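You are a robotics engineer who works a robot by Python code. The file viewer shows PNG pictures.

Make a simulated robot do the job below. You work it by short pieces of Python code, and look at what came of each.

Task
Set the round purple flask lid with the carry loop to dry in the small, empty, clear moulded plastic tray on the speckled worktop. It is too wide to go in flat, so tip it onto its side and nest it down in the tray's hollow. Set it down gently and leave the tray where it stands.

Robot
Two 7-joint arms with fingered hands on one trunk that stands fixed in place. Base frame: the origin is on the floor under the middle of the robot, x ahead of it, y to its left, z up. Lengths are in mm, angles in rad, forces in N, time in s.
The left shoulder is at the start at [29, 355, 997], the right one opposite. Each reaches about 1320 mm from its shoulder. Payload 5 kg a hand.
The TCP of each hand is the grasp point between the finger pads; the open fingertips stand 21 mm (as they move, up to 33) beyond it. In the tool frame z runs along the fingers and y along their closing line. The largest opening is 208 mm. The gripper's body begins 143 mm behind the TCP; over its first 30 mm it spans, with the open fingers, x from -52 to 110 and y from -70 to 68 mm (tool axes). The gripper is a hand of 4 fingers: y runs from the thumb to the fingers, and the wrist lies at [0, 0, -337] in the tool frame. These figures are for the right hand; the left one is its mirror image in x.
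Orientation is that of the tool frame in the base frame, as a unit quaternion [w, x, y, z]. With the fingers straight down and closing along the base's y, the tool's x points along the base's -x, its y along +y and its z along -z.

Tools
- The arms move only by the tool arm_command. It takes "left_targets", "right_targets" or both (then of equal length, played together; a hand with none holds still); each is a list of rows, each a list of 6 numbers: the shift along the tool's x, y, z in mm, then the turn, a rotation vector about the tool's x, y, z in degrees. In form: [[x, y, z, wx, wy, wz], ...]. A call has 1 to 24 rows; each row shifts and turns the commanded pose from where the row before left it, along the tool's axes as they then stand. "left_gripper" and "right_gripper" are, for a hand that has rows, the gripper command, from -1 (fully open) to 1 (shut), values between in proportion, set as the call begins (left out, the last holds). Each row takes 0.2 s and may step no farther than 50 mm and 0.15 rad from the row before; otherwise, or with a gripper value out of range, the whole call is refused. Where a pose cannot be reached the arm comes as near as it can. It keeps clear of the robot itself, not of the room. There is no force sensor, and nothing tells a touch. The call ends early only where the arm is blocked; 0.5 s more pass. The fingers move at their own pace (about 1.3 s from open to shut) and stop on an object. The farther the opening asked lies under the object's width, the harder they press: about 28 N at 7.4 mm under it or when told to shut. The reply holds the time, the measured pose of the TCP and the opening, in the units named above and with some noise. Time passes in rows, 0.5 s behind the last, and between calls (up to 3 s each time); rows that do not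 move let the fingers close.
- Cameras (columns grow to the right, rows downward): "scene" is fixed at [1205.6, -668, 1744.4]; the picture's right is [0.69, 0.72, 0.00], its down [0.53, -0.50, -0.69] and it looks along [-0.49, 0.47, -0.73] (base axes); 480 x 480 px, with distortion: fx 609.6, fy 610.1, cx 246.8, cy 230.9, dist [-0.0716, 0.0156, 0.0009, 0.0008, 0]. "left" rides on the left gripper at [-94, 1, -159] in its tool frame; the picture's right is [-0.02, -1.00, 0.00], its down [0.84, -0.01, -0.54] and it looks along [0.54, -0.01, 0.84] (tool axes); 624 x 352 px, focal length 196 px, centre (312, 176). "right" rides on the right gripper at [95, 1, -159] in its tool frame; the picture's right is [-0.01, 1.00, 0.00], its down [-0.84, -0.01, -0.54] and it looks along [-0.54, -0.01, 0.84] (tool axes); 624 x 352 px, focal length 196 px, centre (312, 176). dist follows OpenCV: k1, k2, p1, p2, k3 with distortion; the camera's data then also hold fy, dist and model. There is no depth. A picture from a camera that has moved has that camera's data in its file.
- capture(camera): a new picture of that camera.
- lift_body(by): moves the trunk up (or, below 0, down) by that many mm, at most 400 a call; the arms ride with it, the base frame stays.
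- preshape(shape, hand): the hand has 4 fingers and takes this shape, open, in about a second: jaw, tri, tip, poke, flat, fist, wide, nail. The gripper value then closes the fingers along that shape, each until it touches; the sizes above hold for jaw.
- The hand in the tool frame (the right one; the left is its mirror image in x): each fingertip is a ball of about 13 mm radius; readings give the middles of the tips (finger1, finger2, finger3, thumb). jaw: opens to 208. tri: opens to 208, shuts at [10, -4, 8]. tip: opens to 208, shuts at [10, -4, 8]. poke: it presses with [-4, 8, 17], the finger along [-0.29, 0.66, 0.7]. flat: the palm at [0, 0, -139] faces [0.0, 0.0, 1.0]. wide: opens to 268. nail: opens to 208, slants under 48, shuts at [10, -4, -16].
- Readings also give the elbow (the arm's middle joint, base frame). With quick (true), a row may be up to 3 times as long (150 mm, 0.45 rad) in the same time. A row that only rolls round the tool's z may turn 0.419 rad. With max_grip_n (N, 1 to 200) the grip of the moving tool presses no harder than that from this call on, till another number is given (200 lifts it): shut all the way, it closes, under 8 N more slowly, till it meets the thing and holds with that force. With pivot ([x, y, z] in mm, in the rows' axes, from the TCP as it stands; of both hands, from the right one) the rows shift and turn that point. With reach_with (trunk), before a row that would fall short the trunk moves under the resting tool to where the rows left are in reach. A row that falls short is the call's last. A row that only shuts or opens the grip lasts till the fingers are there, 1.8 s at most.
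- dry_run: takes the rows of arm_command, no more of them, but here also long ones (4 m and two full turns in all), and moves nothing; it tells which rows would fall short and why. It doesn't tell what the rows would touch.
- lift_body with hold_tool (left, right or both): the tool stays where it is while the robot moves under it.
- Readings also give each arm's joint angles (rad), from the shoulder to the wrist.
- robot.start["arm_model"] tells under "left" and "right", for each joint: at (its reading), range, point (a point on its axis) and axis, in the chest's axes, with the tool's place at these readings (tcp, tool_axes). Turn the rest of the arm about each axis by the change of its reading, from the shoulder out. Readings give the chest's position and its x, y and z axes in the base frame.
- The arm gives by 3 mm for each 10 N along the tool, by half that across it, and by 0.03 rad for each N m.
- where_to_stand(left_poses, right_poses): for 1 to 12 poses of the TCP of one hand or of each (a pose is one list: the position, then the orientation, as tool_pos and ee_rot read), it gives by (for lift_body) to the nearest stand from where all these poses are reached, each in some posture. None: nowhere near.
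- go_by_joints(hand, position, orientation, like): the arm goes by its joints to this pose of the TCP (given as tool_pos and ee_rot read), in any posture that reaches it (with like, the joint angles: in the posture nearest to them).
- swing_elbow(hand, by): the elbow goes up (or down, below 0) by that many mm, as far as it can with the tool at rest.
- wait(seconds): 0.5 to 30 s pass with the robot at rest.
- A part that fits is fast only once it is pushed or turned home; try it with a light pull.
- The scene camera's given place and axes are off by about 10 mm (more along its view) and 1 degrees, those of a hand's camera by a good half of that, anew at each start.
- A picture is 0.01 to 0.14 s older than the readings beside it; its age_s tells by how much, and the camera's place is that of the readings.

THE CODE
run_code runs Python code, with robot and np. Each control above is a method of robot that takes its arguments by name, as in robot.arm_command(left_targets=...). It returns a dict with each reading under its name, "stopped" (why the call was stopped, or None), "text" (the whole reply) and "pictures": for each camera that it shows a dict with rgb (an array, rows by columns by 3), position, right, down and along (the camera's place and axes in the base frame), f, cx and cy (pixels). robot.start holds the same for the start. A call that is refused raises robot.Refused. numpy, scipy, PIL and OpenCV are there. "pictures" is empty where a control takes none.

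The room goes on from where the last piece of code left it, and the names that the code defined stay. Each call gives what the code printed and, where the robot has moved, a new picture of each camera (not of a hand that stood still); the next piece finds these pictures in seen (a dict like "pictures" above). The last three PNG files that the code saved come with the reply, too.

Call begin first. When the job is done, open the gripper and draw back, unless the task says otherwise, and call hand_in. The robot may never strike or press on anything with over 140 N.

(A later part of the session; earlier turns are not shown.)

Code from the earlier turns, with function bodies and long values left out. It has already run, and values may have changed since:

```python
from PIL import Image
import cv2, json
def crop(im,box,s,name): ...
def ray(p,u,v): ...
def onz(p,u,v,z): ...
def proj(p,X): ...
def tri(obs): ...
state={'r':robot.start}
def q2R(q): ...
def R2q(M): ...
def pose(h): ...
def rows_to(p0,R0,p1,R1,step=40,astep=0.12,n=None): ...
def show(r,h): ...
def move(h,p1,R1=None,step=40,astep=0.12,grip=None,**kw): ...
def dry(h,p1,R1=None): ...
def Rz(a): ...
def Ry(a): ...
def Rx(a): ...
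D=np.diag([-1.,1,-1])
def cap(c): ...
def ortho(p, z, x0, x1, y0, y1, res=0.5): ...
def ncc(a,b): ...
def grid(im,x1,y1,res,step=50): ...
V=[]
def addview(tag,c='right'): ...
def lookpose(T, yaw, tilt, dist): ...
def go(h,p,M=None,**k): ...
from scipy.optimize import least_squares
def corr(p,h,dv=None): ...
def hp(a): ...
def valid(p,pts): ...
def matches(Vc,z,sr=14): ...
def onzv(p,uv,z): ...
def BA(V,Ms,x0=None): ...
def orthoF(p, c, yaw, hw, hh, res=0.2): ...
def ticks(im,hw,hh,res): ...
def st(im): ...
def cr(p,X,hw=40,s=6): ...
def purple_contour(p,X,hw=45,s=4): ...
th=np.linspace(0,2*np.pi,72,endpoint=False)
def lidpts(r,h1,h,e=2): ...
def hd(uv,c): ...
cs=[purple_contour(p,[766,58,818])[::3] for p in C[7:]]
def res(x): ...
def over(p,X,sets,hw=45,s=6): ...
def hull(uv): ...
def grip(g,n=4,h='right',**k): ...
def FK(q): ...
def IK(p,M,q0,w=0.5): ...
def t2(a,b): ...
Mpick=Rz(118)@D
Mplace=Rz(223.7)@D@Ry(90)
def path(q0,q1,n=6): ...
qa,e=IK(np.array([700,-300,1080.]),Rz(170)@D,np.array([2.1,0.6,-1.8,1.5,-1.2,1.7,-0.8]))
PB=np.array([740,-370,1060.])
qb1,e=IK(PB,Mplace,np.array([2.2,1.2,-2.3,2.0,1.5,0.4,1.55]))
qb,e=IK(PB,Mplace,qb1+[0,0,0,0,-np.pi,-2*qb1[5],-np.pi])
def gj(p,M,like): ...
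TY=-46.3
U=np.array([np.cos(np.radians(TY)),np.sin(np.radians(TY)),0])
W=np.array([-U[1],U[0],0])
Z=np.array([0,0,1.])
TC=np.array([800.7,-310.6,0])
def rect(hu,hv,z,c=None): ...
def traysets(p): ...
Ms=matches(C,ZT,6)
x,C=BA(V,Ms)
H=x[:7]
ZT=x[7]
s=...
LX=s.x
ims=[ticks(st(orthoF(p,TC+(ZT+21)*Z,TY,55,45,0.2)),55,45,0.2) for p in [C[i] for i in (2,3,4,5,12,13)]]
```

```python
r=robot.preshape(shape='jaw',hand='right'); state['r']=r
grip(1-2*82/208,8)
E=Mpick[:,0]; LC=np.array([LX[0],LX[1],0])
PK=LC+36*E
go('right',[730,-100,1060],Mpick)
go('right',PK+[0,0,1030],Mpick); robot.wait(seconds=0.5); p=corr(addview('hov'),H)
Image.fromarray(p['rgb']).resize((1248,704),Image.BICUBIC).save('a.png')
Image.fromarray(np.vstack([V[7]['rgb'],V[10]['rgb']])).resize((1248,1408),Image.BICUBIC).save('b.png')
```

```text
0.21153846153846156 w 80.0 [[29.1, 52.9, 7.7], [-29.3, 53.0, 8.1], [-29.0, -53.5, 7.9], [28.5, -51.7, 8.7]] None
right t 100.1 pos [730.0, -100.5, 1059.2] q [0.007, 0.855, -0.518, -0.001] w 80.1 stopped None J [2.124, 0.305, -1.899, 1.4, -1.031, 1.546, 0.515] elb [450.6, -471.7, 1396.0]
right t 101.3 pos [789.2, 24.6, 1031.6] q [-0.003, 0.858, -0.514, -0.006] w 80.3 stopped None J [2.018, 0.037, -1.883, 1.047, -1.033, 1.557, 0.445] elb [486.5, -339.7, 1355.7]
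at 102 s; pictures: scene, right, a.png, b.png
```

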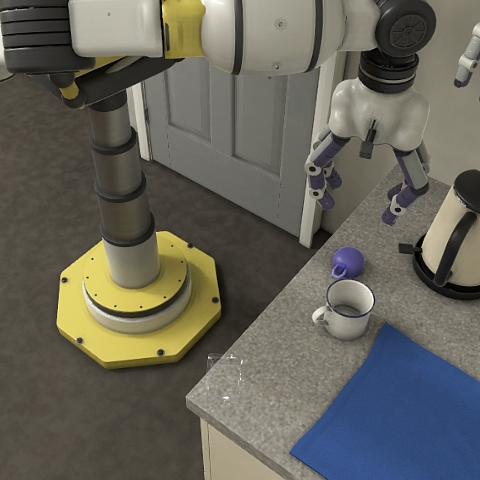

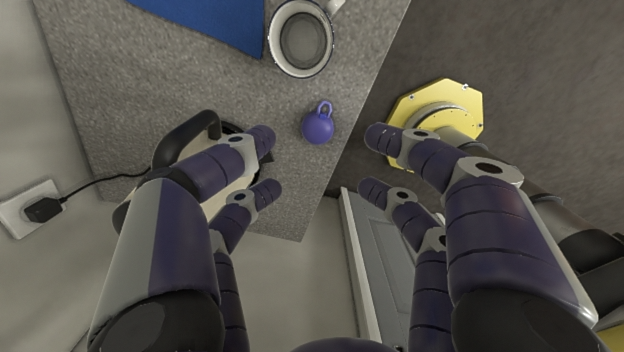

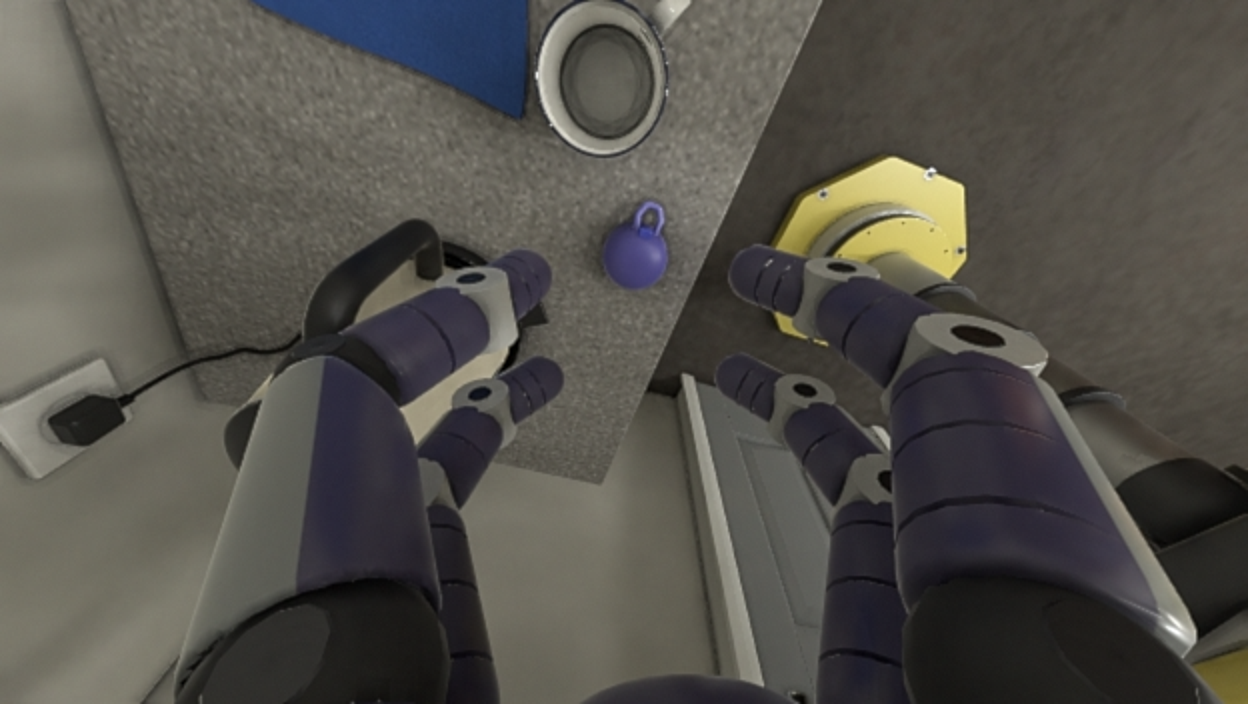

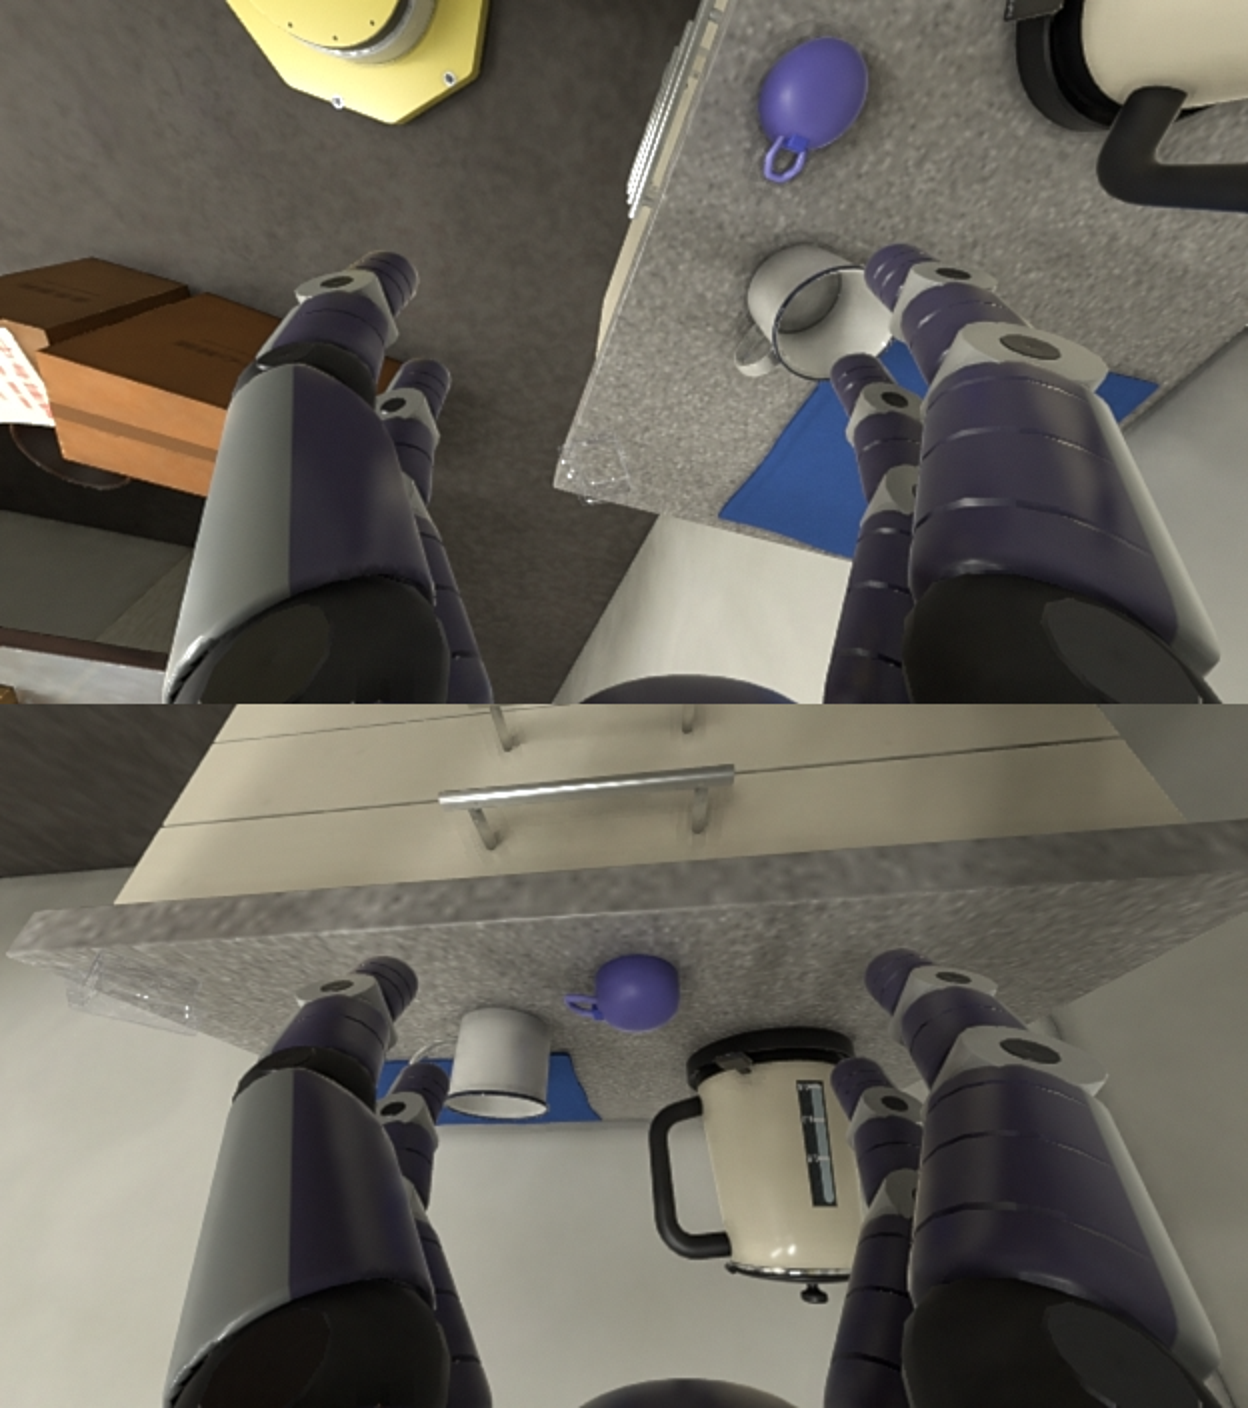

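```python
Cc=Mpick[:,1]
def ec(X): return np.round([(X-LC)@E,-(X-LC)@Cc,X[2]],1)
X,e=tri([(C[7],1125/2,175/2),(C[10],660/2,(1120-704)/2),(p,418/2,232/2)]); print('handle low',X,e,ec(X))
X,e=tri([(C[7],1020/2,12/2),(C[10],735/2,(1060-704)/2),(p,537/2,315/2)]); print('switch',X,e,ec(X))
def tipsW(r=None):
    r=r or state['r']; p0=np.array(r['right_tool_pos']);M=q2R(r['right_ee_rot']); return p0+np.array(r['right_fingertips'])@M.T
def ball(p,c,rad=13):
    d=c-p['position'];L_=np.linalg.norm(d);d/=L_;a=np.cross(d,[0.3,0.2,1]);a/=np.linalg.norm(a);b=np.cross(d,a)
    rr=rad/np.sqrt(1-(rad/L_)**2)
    return proj(p,c+rr*(np.cos(th)[:,None]*a+np.sin(th)[:,None]*b))
def full(p,sets,box=(220,90,420,240),s=7):
    I=np.array(Image.fromarray(p['rgb']).crop(box).resize(((box[2]-box[0])*s,(box[3]-box[1])*s),Image.BICUBIC))
    for uv,col in sets:
        q=((uv-box[:2]+0.5)*s-0.5).round().astype(np.int32); cv2.polylines(I,[q],True,col,1)
    return I
lidW=lidpts(*LX[3:])+LX[:3]
Image.fromarray(full(p,[(ball(p,c),(255,255,0)) for c in tipsW()]+[(hull(proj(p,lidW)),(0,255,0))])).save('a.png')
# knuckle of finger1, on the plane x_tool=29+17
p0,M=pose('right'); 
for u,v in((975/2,335/2),(1045/2,358/2),(840/2,267/2)):
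    o,d=ray(p,u,v); o=M.T@(o-p0); d=M.T@d; print(o+d*(45-o[0])/d[0])
```

```text
handle low [950.47 103.14 867.7 ] [0.2, 1.5, 1.6] [ 41.9 179.9 867.7]
switch [838.75 147.42 837.47] [8.5, 5.0, 3.8] [-49.6 102.  837.5]
[ 45.    82.77 -71.83]
[ 45.    91.07 -82.6 ]
[ 45.    70.29 -22.82]
at 102 s; pictures: a.png
```

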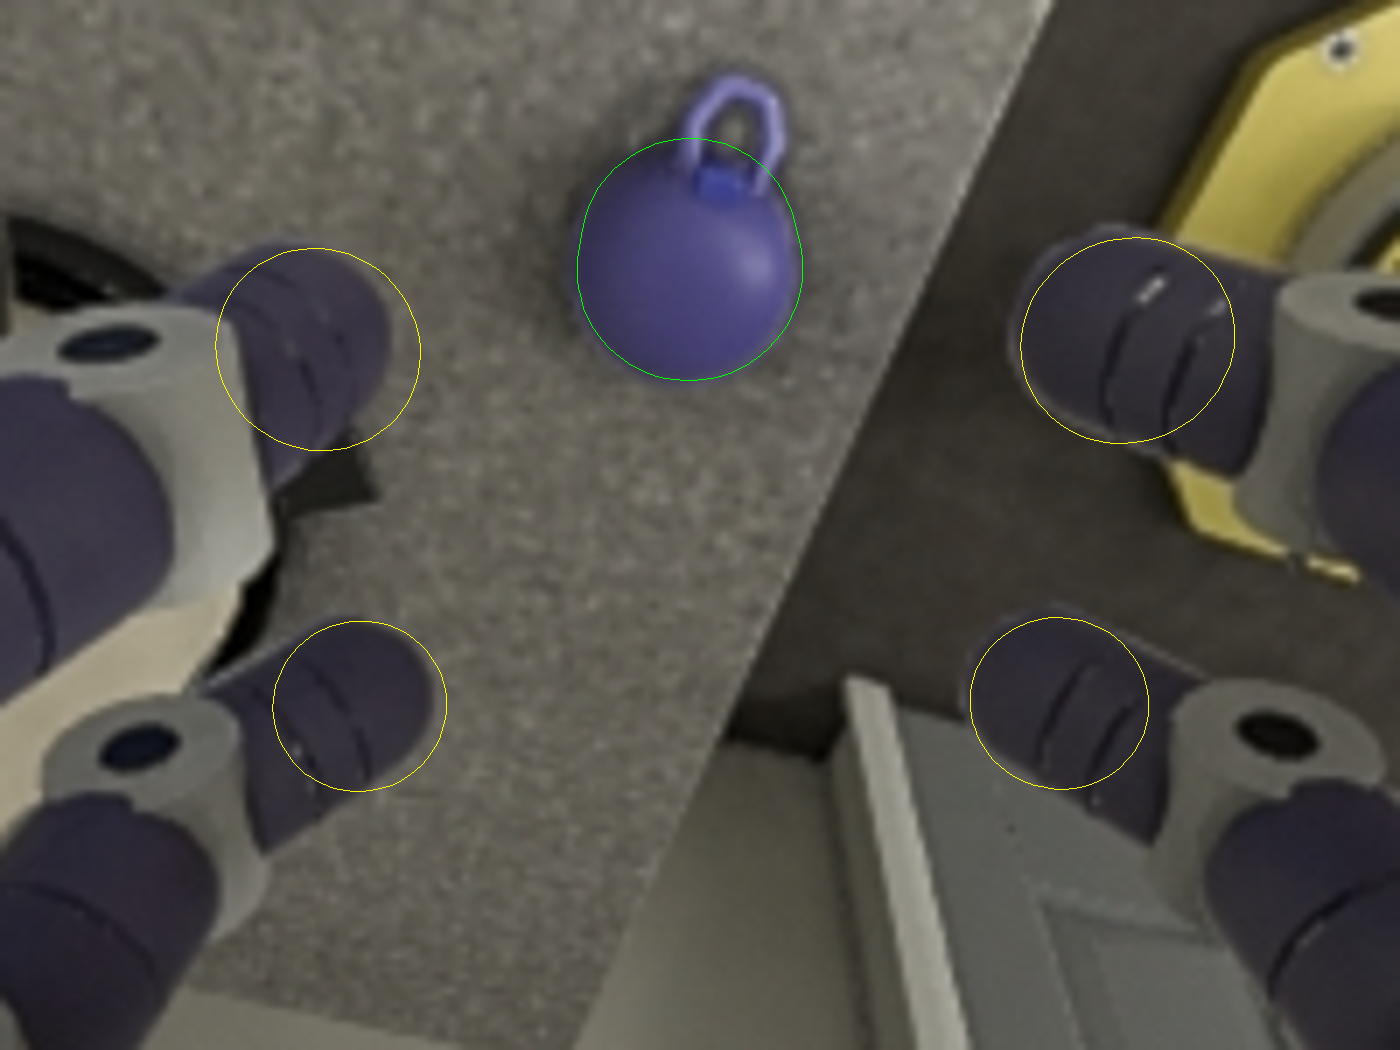

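```python
go('right',PK+[0,0,930],Mpick,step=25)
go('right',PK+[0,0,865],Mpick,step=12); robot.wait(seconds=0.5); p=corr(addview('hov2'),H)
Image.fromarray(full(p,[(ball(p,c),(255,255,0)) for c in tipsW()]+[(hull(proj(p,lidW)),(0,255,0))])).save('a.png')
print([ec(c) for c in tipsW()])
```

```text
right t 103.2 pos [789.1, 23.7, 930.4] q [-0.003, 0.858, -0.513, 0.006] w 80.3 stopped None J [1.941, 0.058, -1.941, 1.157, -1.103, 1.415, 0.504] elb [501.3, -352.8, 1319.3]
right t 104.9 pos [789.0, 24.6, 864.5] q [0.0, 0.856, -0.518, 0.0] w 80.3 stopped None J [1.883, 0.051, -1.981, 1.168, -1.119, 1.354, 0.517] elb [514.8, -346.1, 1286.1]
[array([ 64.2, -52.7, 856.8]), array([  5.8, -52.4, 856.4]), array([  6.8,  54.1, 856.6]), array([ 64.3,  52. , 855.8])]
at 105 s; pictures: scene, right, a.png
```

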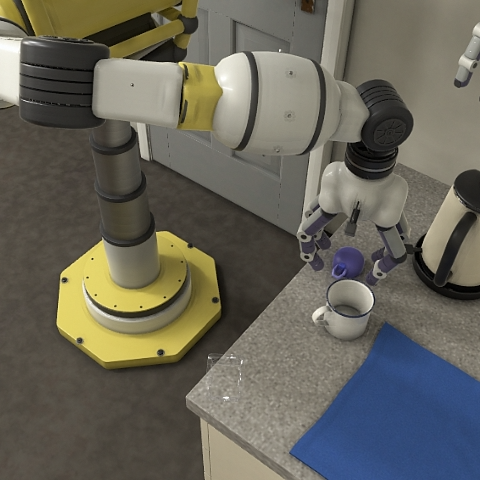

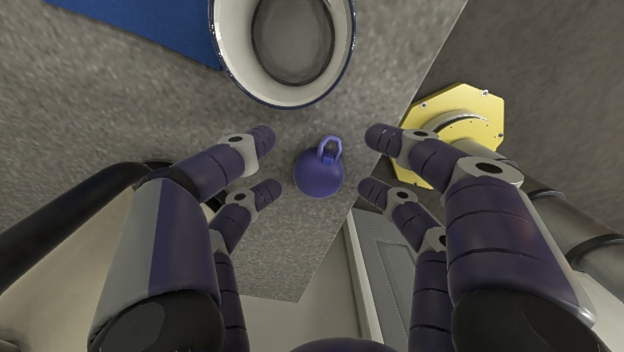

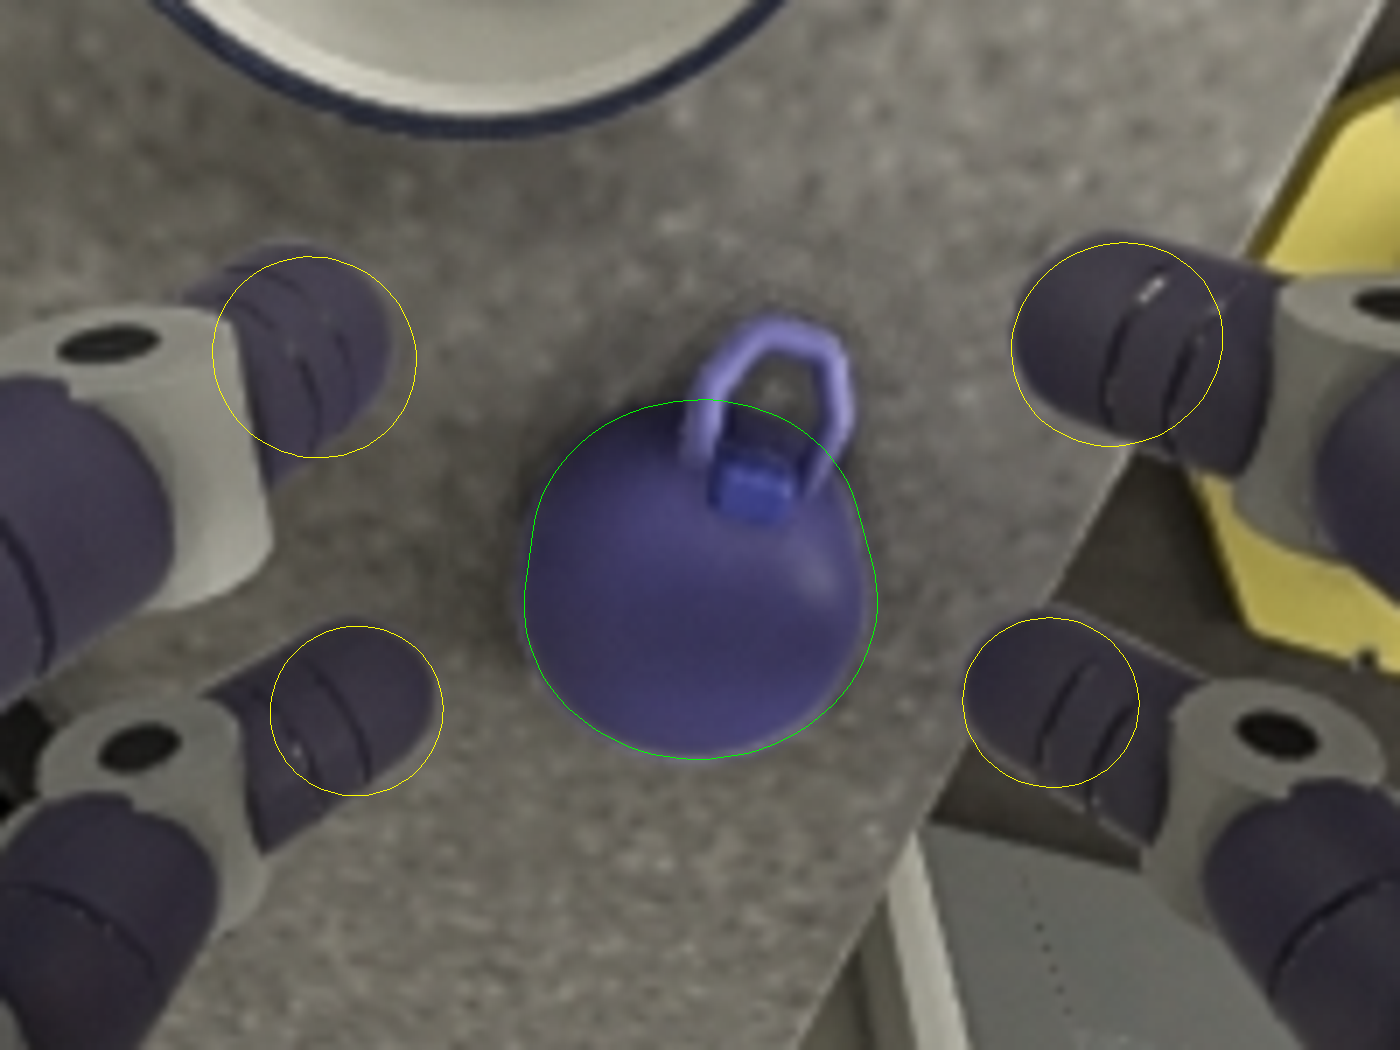

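```python
go('right',PK+[0,0,835],Mpick,step=8)
go('right',PK+[0,0,823],Mpick,step=4); robot.wait(seconds=0.5); p=corr(addview('pre'),H)
Image.fromarray(full(p,[(ball(p,c),(255,255,0)) for c in tipsW()]+[(hull(proj(p,lidW)),(0,255,0))])).save('a.png')
print([ec(c) for c in tipsW()])
```

```text
right t 106.5 pos [788.1, 23.8, 835.7] q [0.001, 0.858, -0.513, -0.002] w 80.3 stopped None J [1.854, 0.051, -1.993, 1.175, -1.141, 1.325, 0.517] elb [515.3, -348.7, 1272.1]
right t 107.7 pos [790.7, 25.0, 823.5] q [0.0, 0.858, -0.513, -0.001] w 80.3 stopped None J [1.84, 0.049, -1.998, 1.169, -1.148, 1.314, 0.515] elb [517.1, -344.4, 1268.2]
[array([ 65.2, -50.7, 815.8]), array([  6.8, -51. , 815.5]), array([  6.6,  55.5, 815.6]), array([ 64.2,  53.9, 814.7])]
at 108 s; pictures: scene, right, a.png
```

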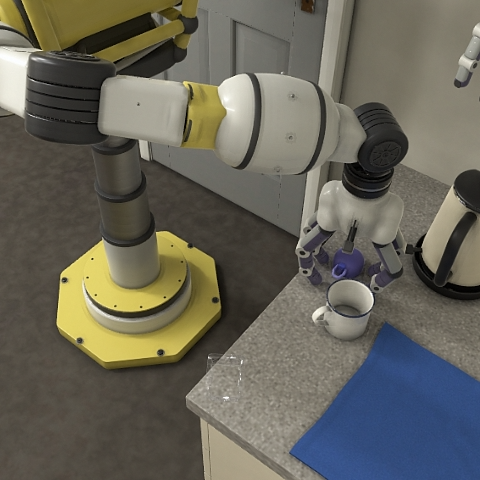

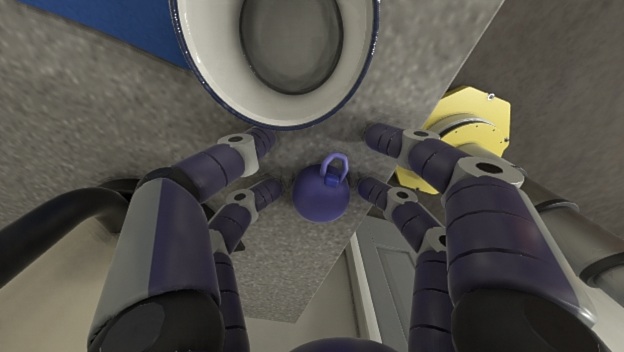

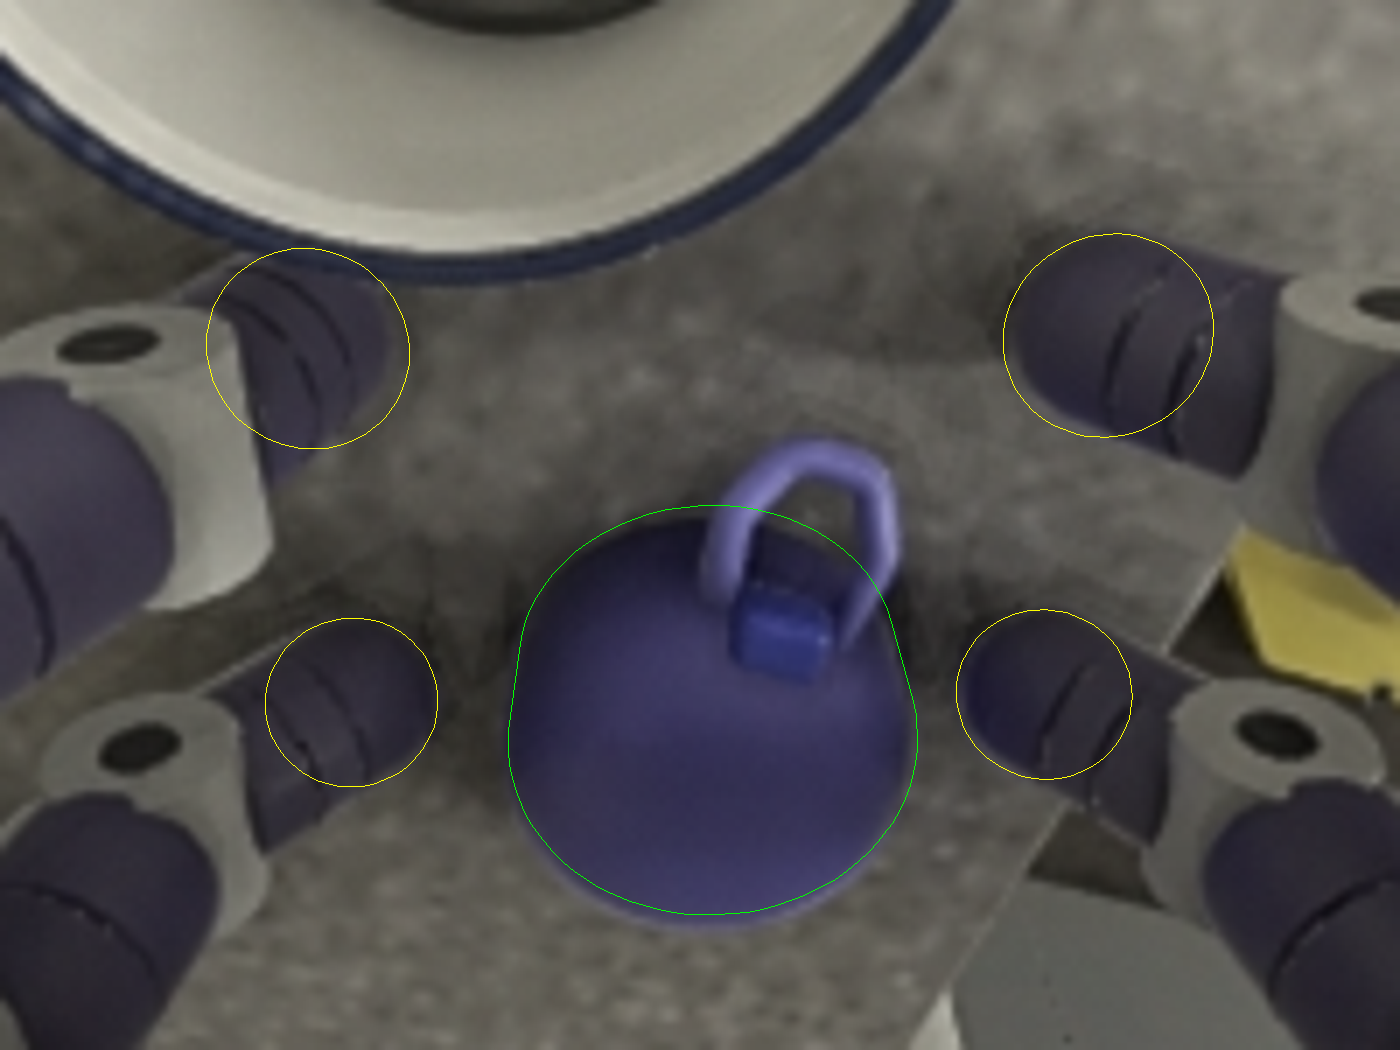

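```python
r=robot.arm_command(right_targets=[[-0.5,1.5,0.3,0,0,0],[0]*6]); state['r']=r; show(r,'right')
grip(1-2*68/208,4,max_grip_n=12)
grip(1-2*54/208,7,max_grip_n=12)
p=corr(addview('grip'),H)
Image.fromarray(full(p,[(ball(p,c),(255,255,0)) for c in tipsW()]+[(hull(proj(p,lidW)),(0,255,0))])).save('a.png')
print([ec(c) for c in tipsW()]); show(state['r'],'right')
```

```text
right t 108.7 pos [787.9, 24.0, 822.2] q [0.0, 0.858, -0.513, -0.001] w 80.8 stopped None J [1.841, 0.051, -1.998, 1.178, -1.152, 1.311, 0.52] elb [515.4, -347.0, 1270.3]
0.34615384615384615 w 68.4 [[29.3, 46.3, 7.8], [-28.1, 47.7, 8.4], [-29.5, -47.1, 7.8], [28.9, -46.5, 7.8]] None
0.4807692307692307 w 54.7 [[29.2, 38.3, 7.7], [-29.2, 41.3, 9.1], [-29.4, -41.8, 9.6], [29.2, -41.0, 8.1]] None
[array([ 64.5, -39.4, 814.7]), array([  6.1, -42.5, 813.4]), array([  5.7,  40.6, 812.8]), array([ 64.3,  39.9, 814.2])]
right t 112.7 pos [787.5, 24.1, 822.4] q [0.0, 0.858, -0.514, -0.001] w 54.7 stopped None J [1.841, 0.052, -1.997, 1.18, -1.15, 1.309, 0.52] elb [516.8, -348.6, 1270.6]
at 113 s; pictures: scene, right, a.png
```

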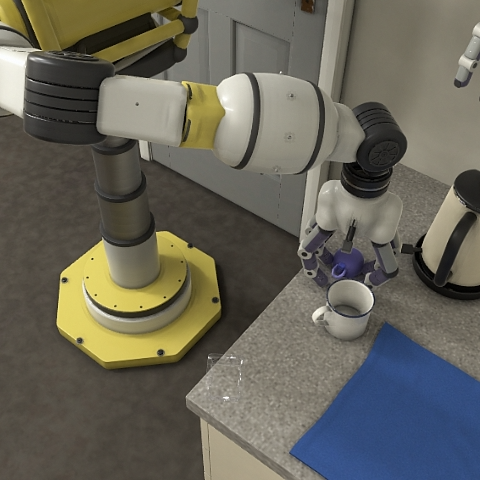

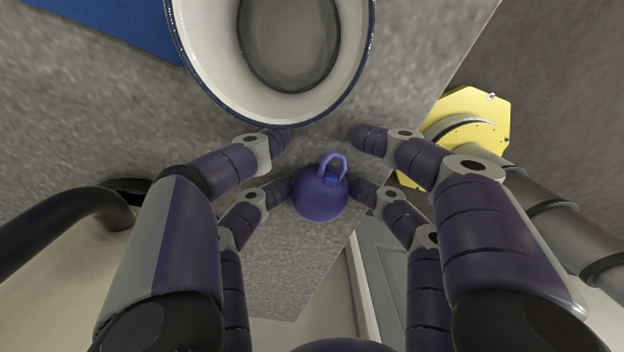

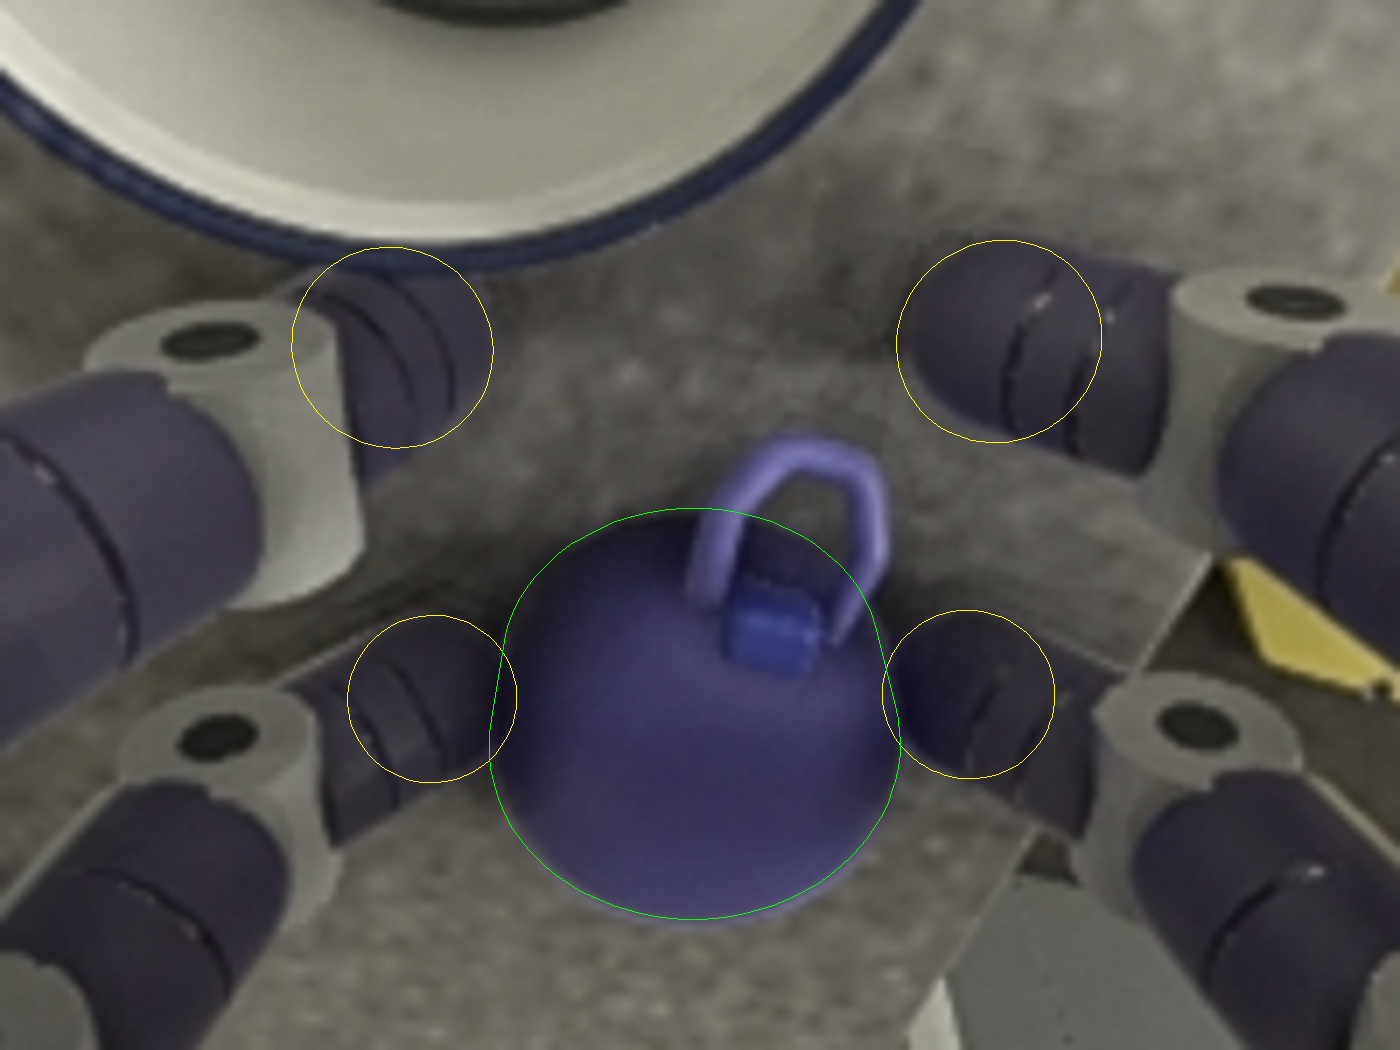

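```python
G0=V[-1]
p0,M0=pose('right')
lidT_origin=M0.T@(LX[:3]-p0); print(lidT_origin)
r=robot.arm_command(right_targets=[[0,0,-4,0,0,0]]*5); state['r']=r; show(r,'right'); print(r['right_fingertips'])
robot.wait(seconds=0.5); G1=cap('right')
Image.fromarray(np.hstack([full(g,[],(270,130,370,240),7) for g in (G0,G1)])).save('a.png')
```

```text
[-35.14  -1.24  23.49]
right t 114.2 pos [789.0, 22.1, 843.3] q [0.001, 0.858, -0.514, -0.001] w 54.4 stopped None J [1.859, 0.054, -1.986, 1.176, -1.141, 1.333, 0.517] elb [515.6, -346.9, 1274.5]
[[29.2, 38.3, 7.7], [-29.2, 41.3, 9.1], [-28.4, -41.2, 9.3], [29.2, -41.0, 8.1]]
at 115 s; pictures: scene, right, a.png
```

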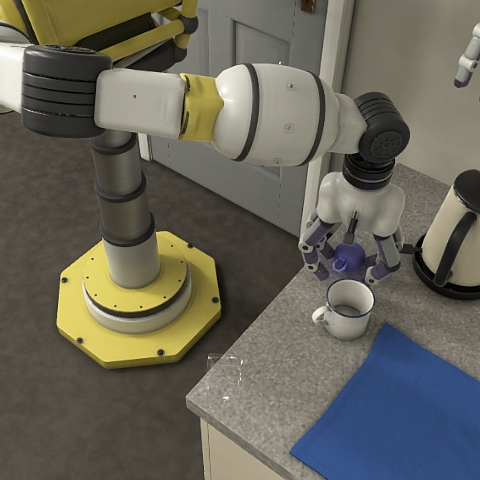

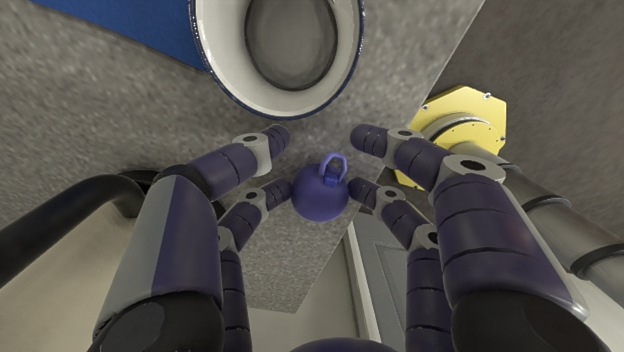

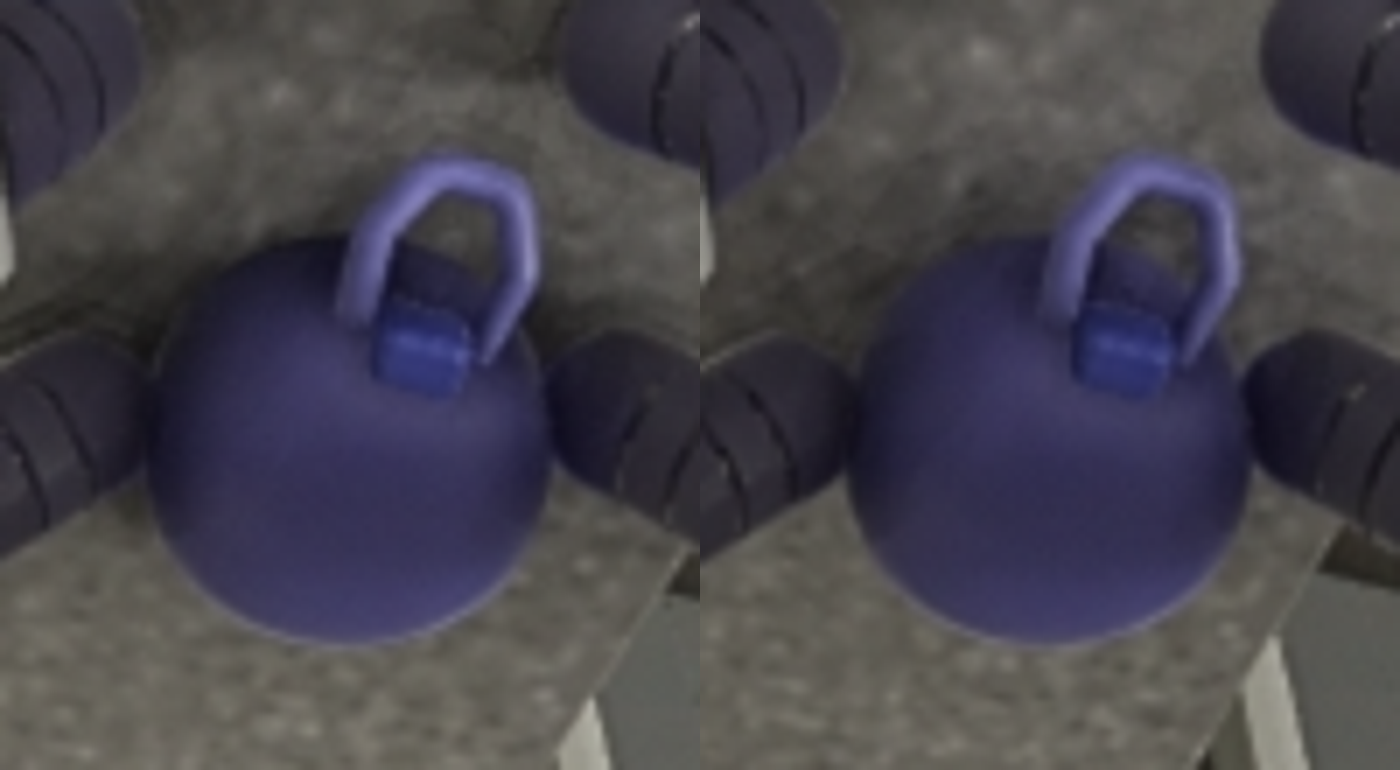

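```python
go('right',PK+[0,0,960],Mpick,step=15)
go('right',[790,-120,1000],Rz(135)@D,step=20,astep=0.06)
go('right',[800,-250,1030],Rz(170)@D,step=20,astep=0.06)
print(state['r']['right_fingertips'])
G2=cap('right')
Image.fromarray(np.hstack([full(g,[],(270,130,370,240),7) for g in (G1,G2)])).save('a.png')
r=state['r']; cp=np.array(r['chest position']);CA=np.array(r['chest axes']).T
qn=np.array(r['right_joint angles'])
PB2=TC-8*W+990*Z
qb2,e=IK(PB2,Mplace,np.array([1.95,1.25,-2.35,2.0,-1.65,-0.45,-1.6])); print(qb2,e); path(qn,qb2,6)
```

```text
right t 117.1 pos [787.9, 25.0, 959.0] q [-0.001, 0.856, -0.518, 0.0] w 54.9 stopped None J [1.965, 0.052, -1.925, 1.129, -1.073, 1.456, 0.494] elb [495.4, -349.4, 1330.6]
right t 119.3 pos [791.7, -119.9, 999.9] q [-0.003, 0.925, -0.381, 0.002] w 54.5 stopped None J [2.011, 0.305, -1.897, 1.304, -1.122, 1.504, 0.127] elb [474.2, -475.5, 1350.5]
right t 122.1 pos [798.3, -250.5, 1030.9] q [-0.002, 0.996, -0.089, 0.0] w 54.6 stopped None J [2.018, 0.492, -1.854, 1.34, -1.175, 1.599, -0.595] elb [447.4, -564.2, 1336.7]
[[29.2, 38.3, 7.7], [-29.0, 39.6, 7.5], [-29.6, -41.6, 7.5], [29.2, -41.0, 8.1]]
[ 1.93  1.2  -2.34  2.02 -1.6  -0.45 -1.61] 0.0001998249916484588
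    [ 797. -250. 1029.] z [-0.  0. -1.] x [ 0.98 -0.18 -0.  ] elb [ 445. -564. 1337.]
    [ 854. -267.  975.] z [ 0.2   0.15 -0.97] x [ 0.98 -0.05  0.2 ] elb [ 423. -618. 1317.]
    [ 892. -280.  940.] z [ 0.39  0.29 -0.87] x [0.91 0.06 0.42] elb [ 394. -669. 1294.]
    [ 906. -289.  923.] z [ 0.53  0.43 -0.73] x [0.76 0.14 0.64] elb [ 360. -715. 1270.]
    [ 893. -295.  926.] z [ 0.64  0.56 -0.53] x [0.55 0.15 0.82] elb [ 320. -756. 1246.]
    [ 855. -302.  948.] z [ 0.7   0.65 -0.28] x [0.29 0.1  0.95] elb [ 274. -792. 1220.]
    [ 795. -316.  990.] z [0.72 0.69 0.  ] x [0. 0. 1.] elb [ 224. -821. 1195.]
at 122 s; pictures: scene, right, a.png
```

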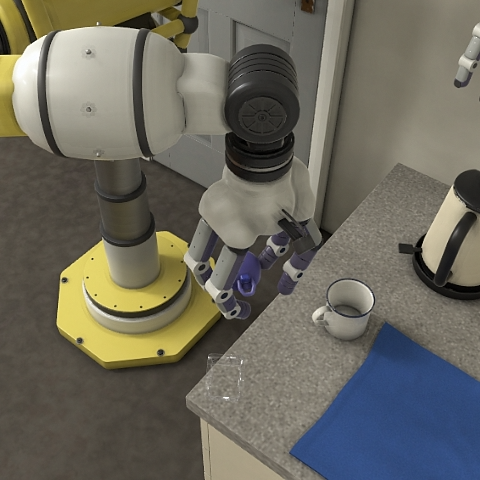

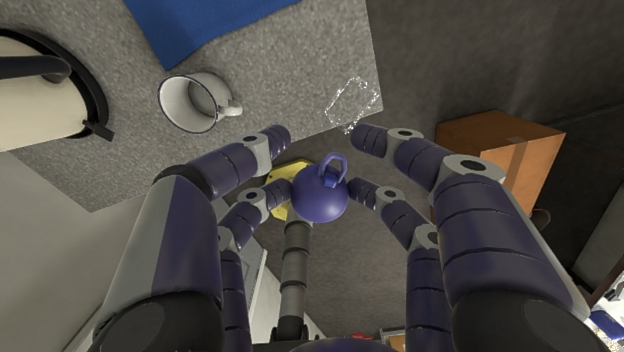

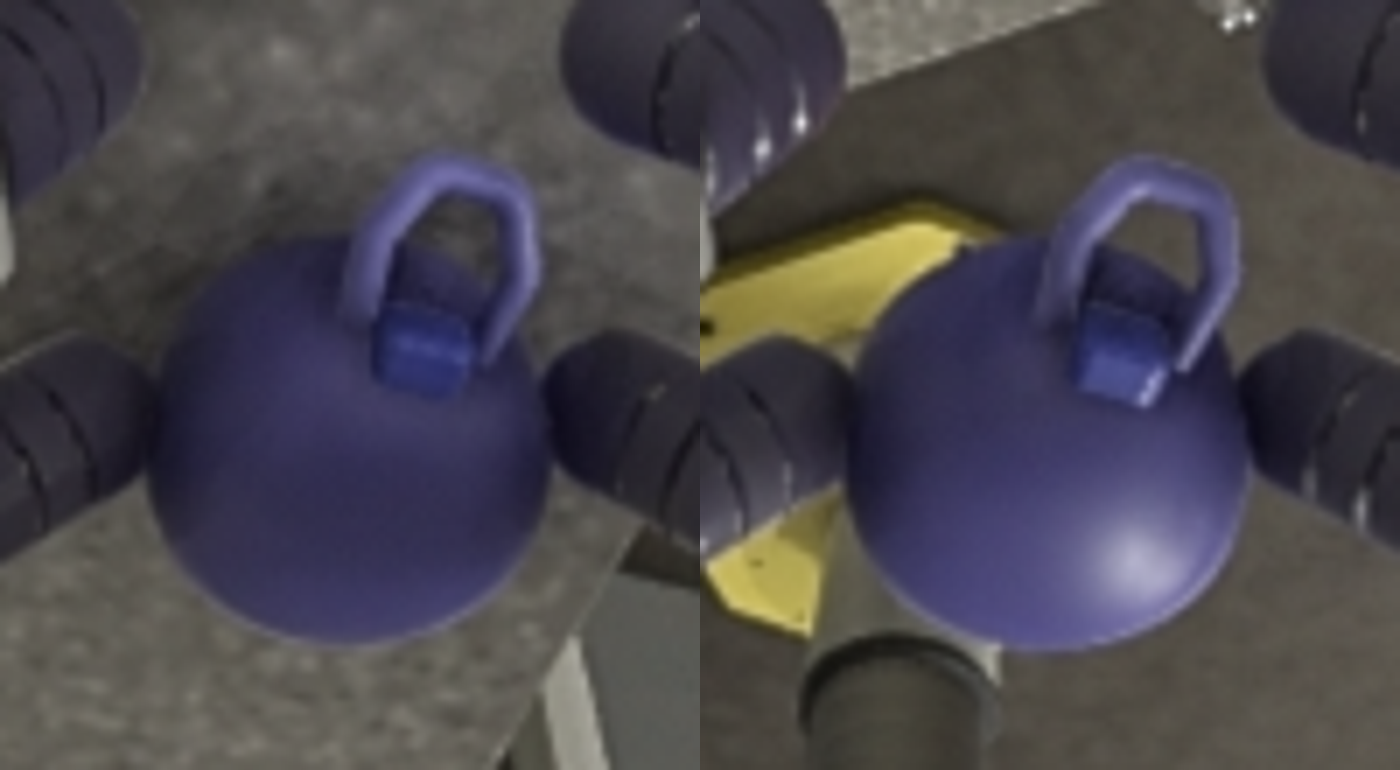

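```python
grip(1-2*50/208,2,max_grip_n=12)
gj(PB2,Mplace,qb2); print(state['r']['right_fingertips'])
G3=addview('held')
Image.fromarray(np.hstack([full(g,[],(270,130,370,240),7) for g in (G2,G3)])).save('a.png')
```

```text
0.5192307692307692 w 50.5 [[28.7, 38.5, 8.4], [-28.9, 42.4, 10.3], [-29.2, -42.1, 8.9], [28.8, -36.8, 7.8]] None
right t 127.8 pos [795.1, -316.0, 990.2] q [-0.262, 0.655, 0.265, 0.657] w 50.6 stopped None J [1.834, 1.227, -2.227, 2.016, -1.63, -0.407, -1.614] elb [220.4, -826.7, 1179.3]
[[29.8, 37.1, 8.9], [-29.1, 40.8, 8.9], [-29.0, -39.7, 9.0], [28.8, -36.8, 7.8]]
at 128 s; pictures: scene, right, a.png
```

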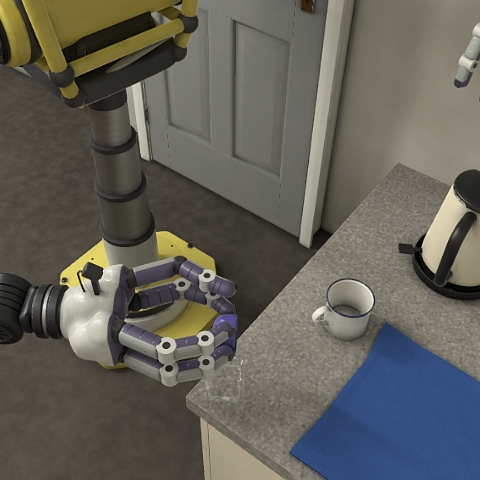

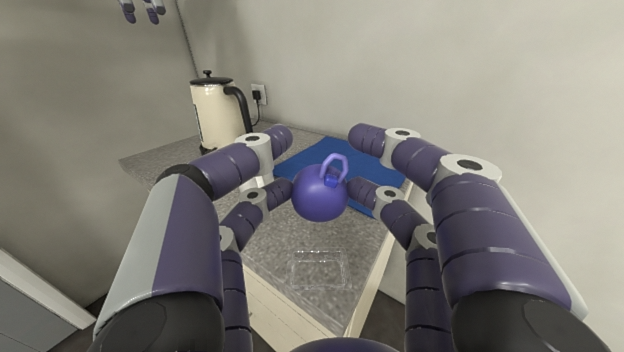

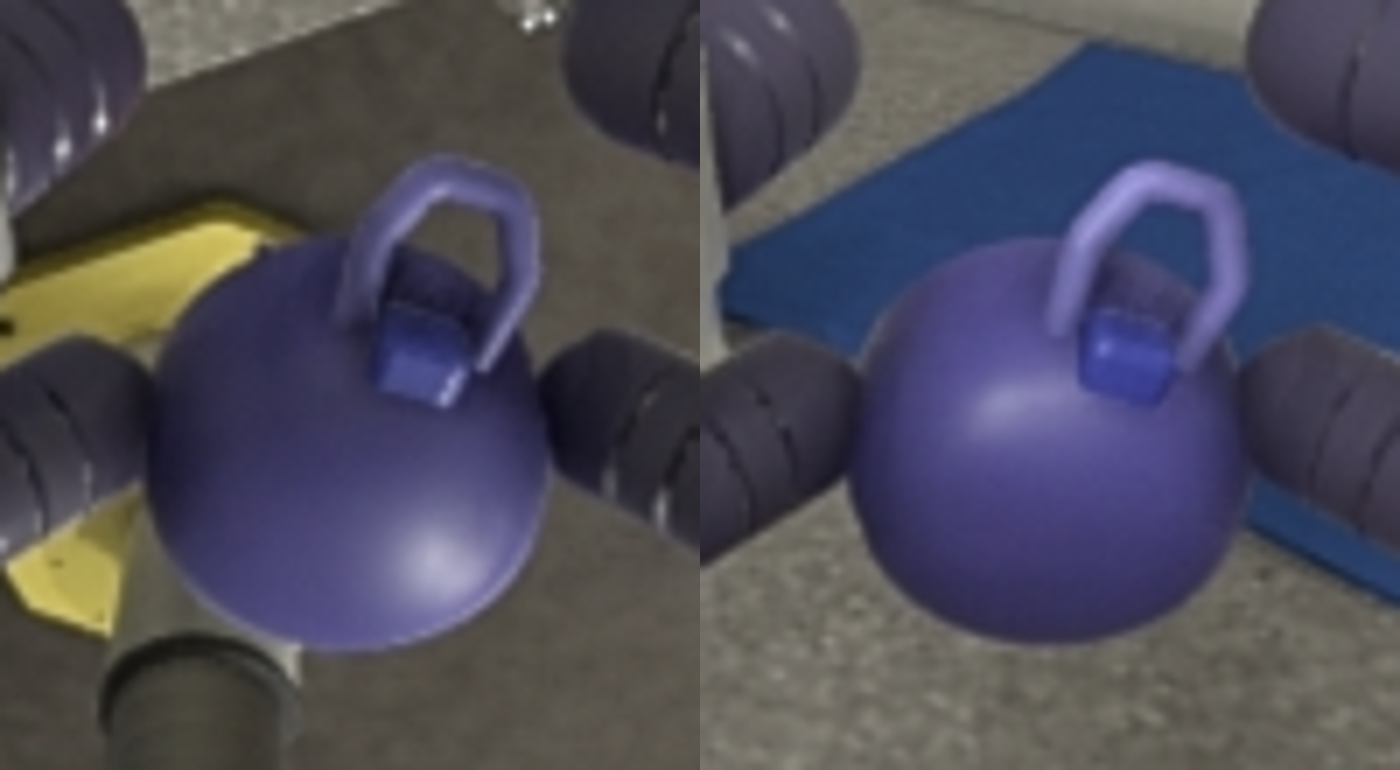

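```python
PL=TC-8.7*W+3*U
go('right',PL+930*Z,Mplace,step=15)
go('right',PL+895*Z,Mplace,step=9)
G4=addview('hoverTray'); S4=cap('scene')
p=corr(G4,H); p0,M0=pose('right')
def lidin(p0,M0,o=(-36.5,-1,23.7)):
    P_=lidpts(*LX[3:]); return p0+(np.array(o)+P_*[1,1,-1])@M0.T
Lw=lidin(p0,M0)
print('u',((Lw-TC)@U).min(),((Lw-TC)@U).max(),'v',((Lw-TC)@W).min(),((Lw-TC)@W).max(),'z',Lw[:,2].min())
def traysets(p): return [(proj(p,rect(38,26,ZT+21)),(255,255,0)),(proj(p,rect(35,23,ZT+1)),(0,255,255)),(proj(p,rect(45,33,ZT+21)),(255,0,0))]
box=(265,140,375,260)
Image.fromarray(np.hstack([full(p,[],box,7),full(p,traysets(p)+[(hull(proj(p,Lw)),(0,255,0))],box,7)])).save('a.png')
crop(S4['rgb'],(170,320,280,430),8,'b.png')
print(state['r']['right_fingertips'])
```

```text
right t 129.8 pos [795.2, -318.2, 929.9] q [-0.265, 0.656, 0.262, 0.656] w 50.6 stopped None J [1.672, 1.211, -2.15, 1.967, -1.689, -0.464, -1.611] elb [233.0, -821.7, 1145.1]
right t 131.2 pos [797.0, -318.6, 895.1] q [-0.265, 0.656, 0.261, 0.656] w 50.5 stopped None J [1.611, 1.183, -2.152, 1.929, -1.709, -0.517, -1.618] elb [243.7, -815.3, 1135.1]
u -29.395846849795483 33.470645639106046 v -21.62336973776414 15.64119724146766 z 827.1793929900292
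[[29.8, 37.1, 8.9], [-29.1, 40.8, 8.9], [-29.0, -39.7, 9.0], [28.8, -36.8, 7.8]]
at 131 s; pictures: scene, right, a.png, b.png
```

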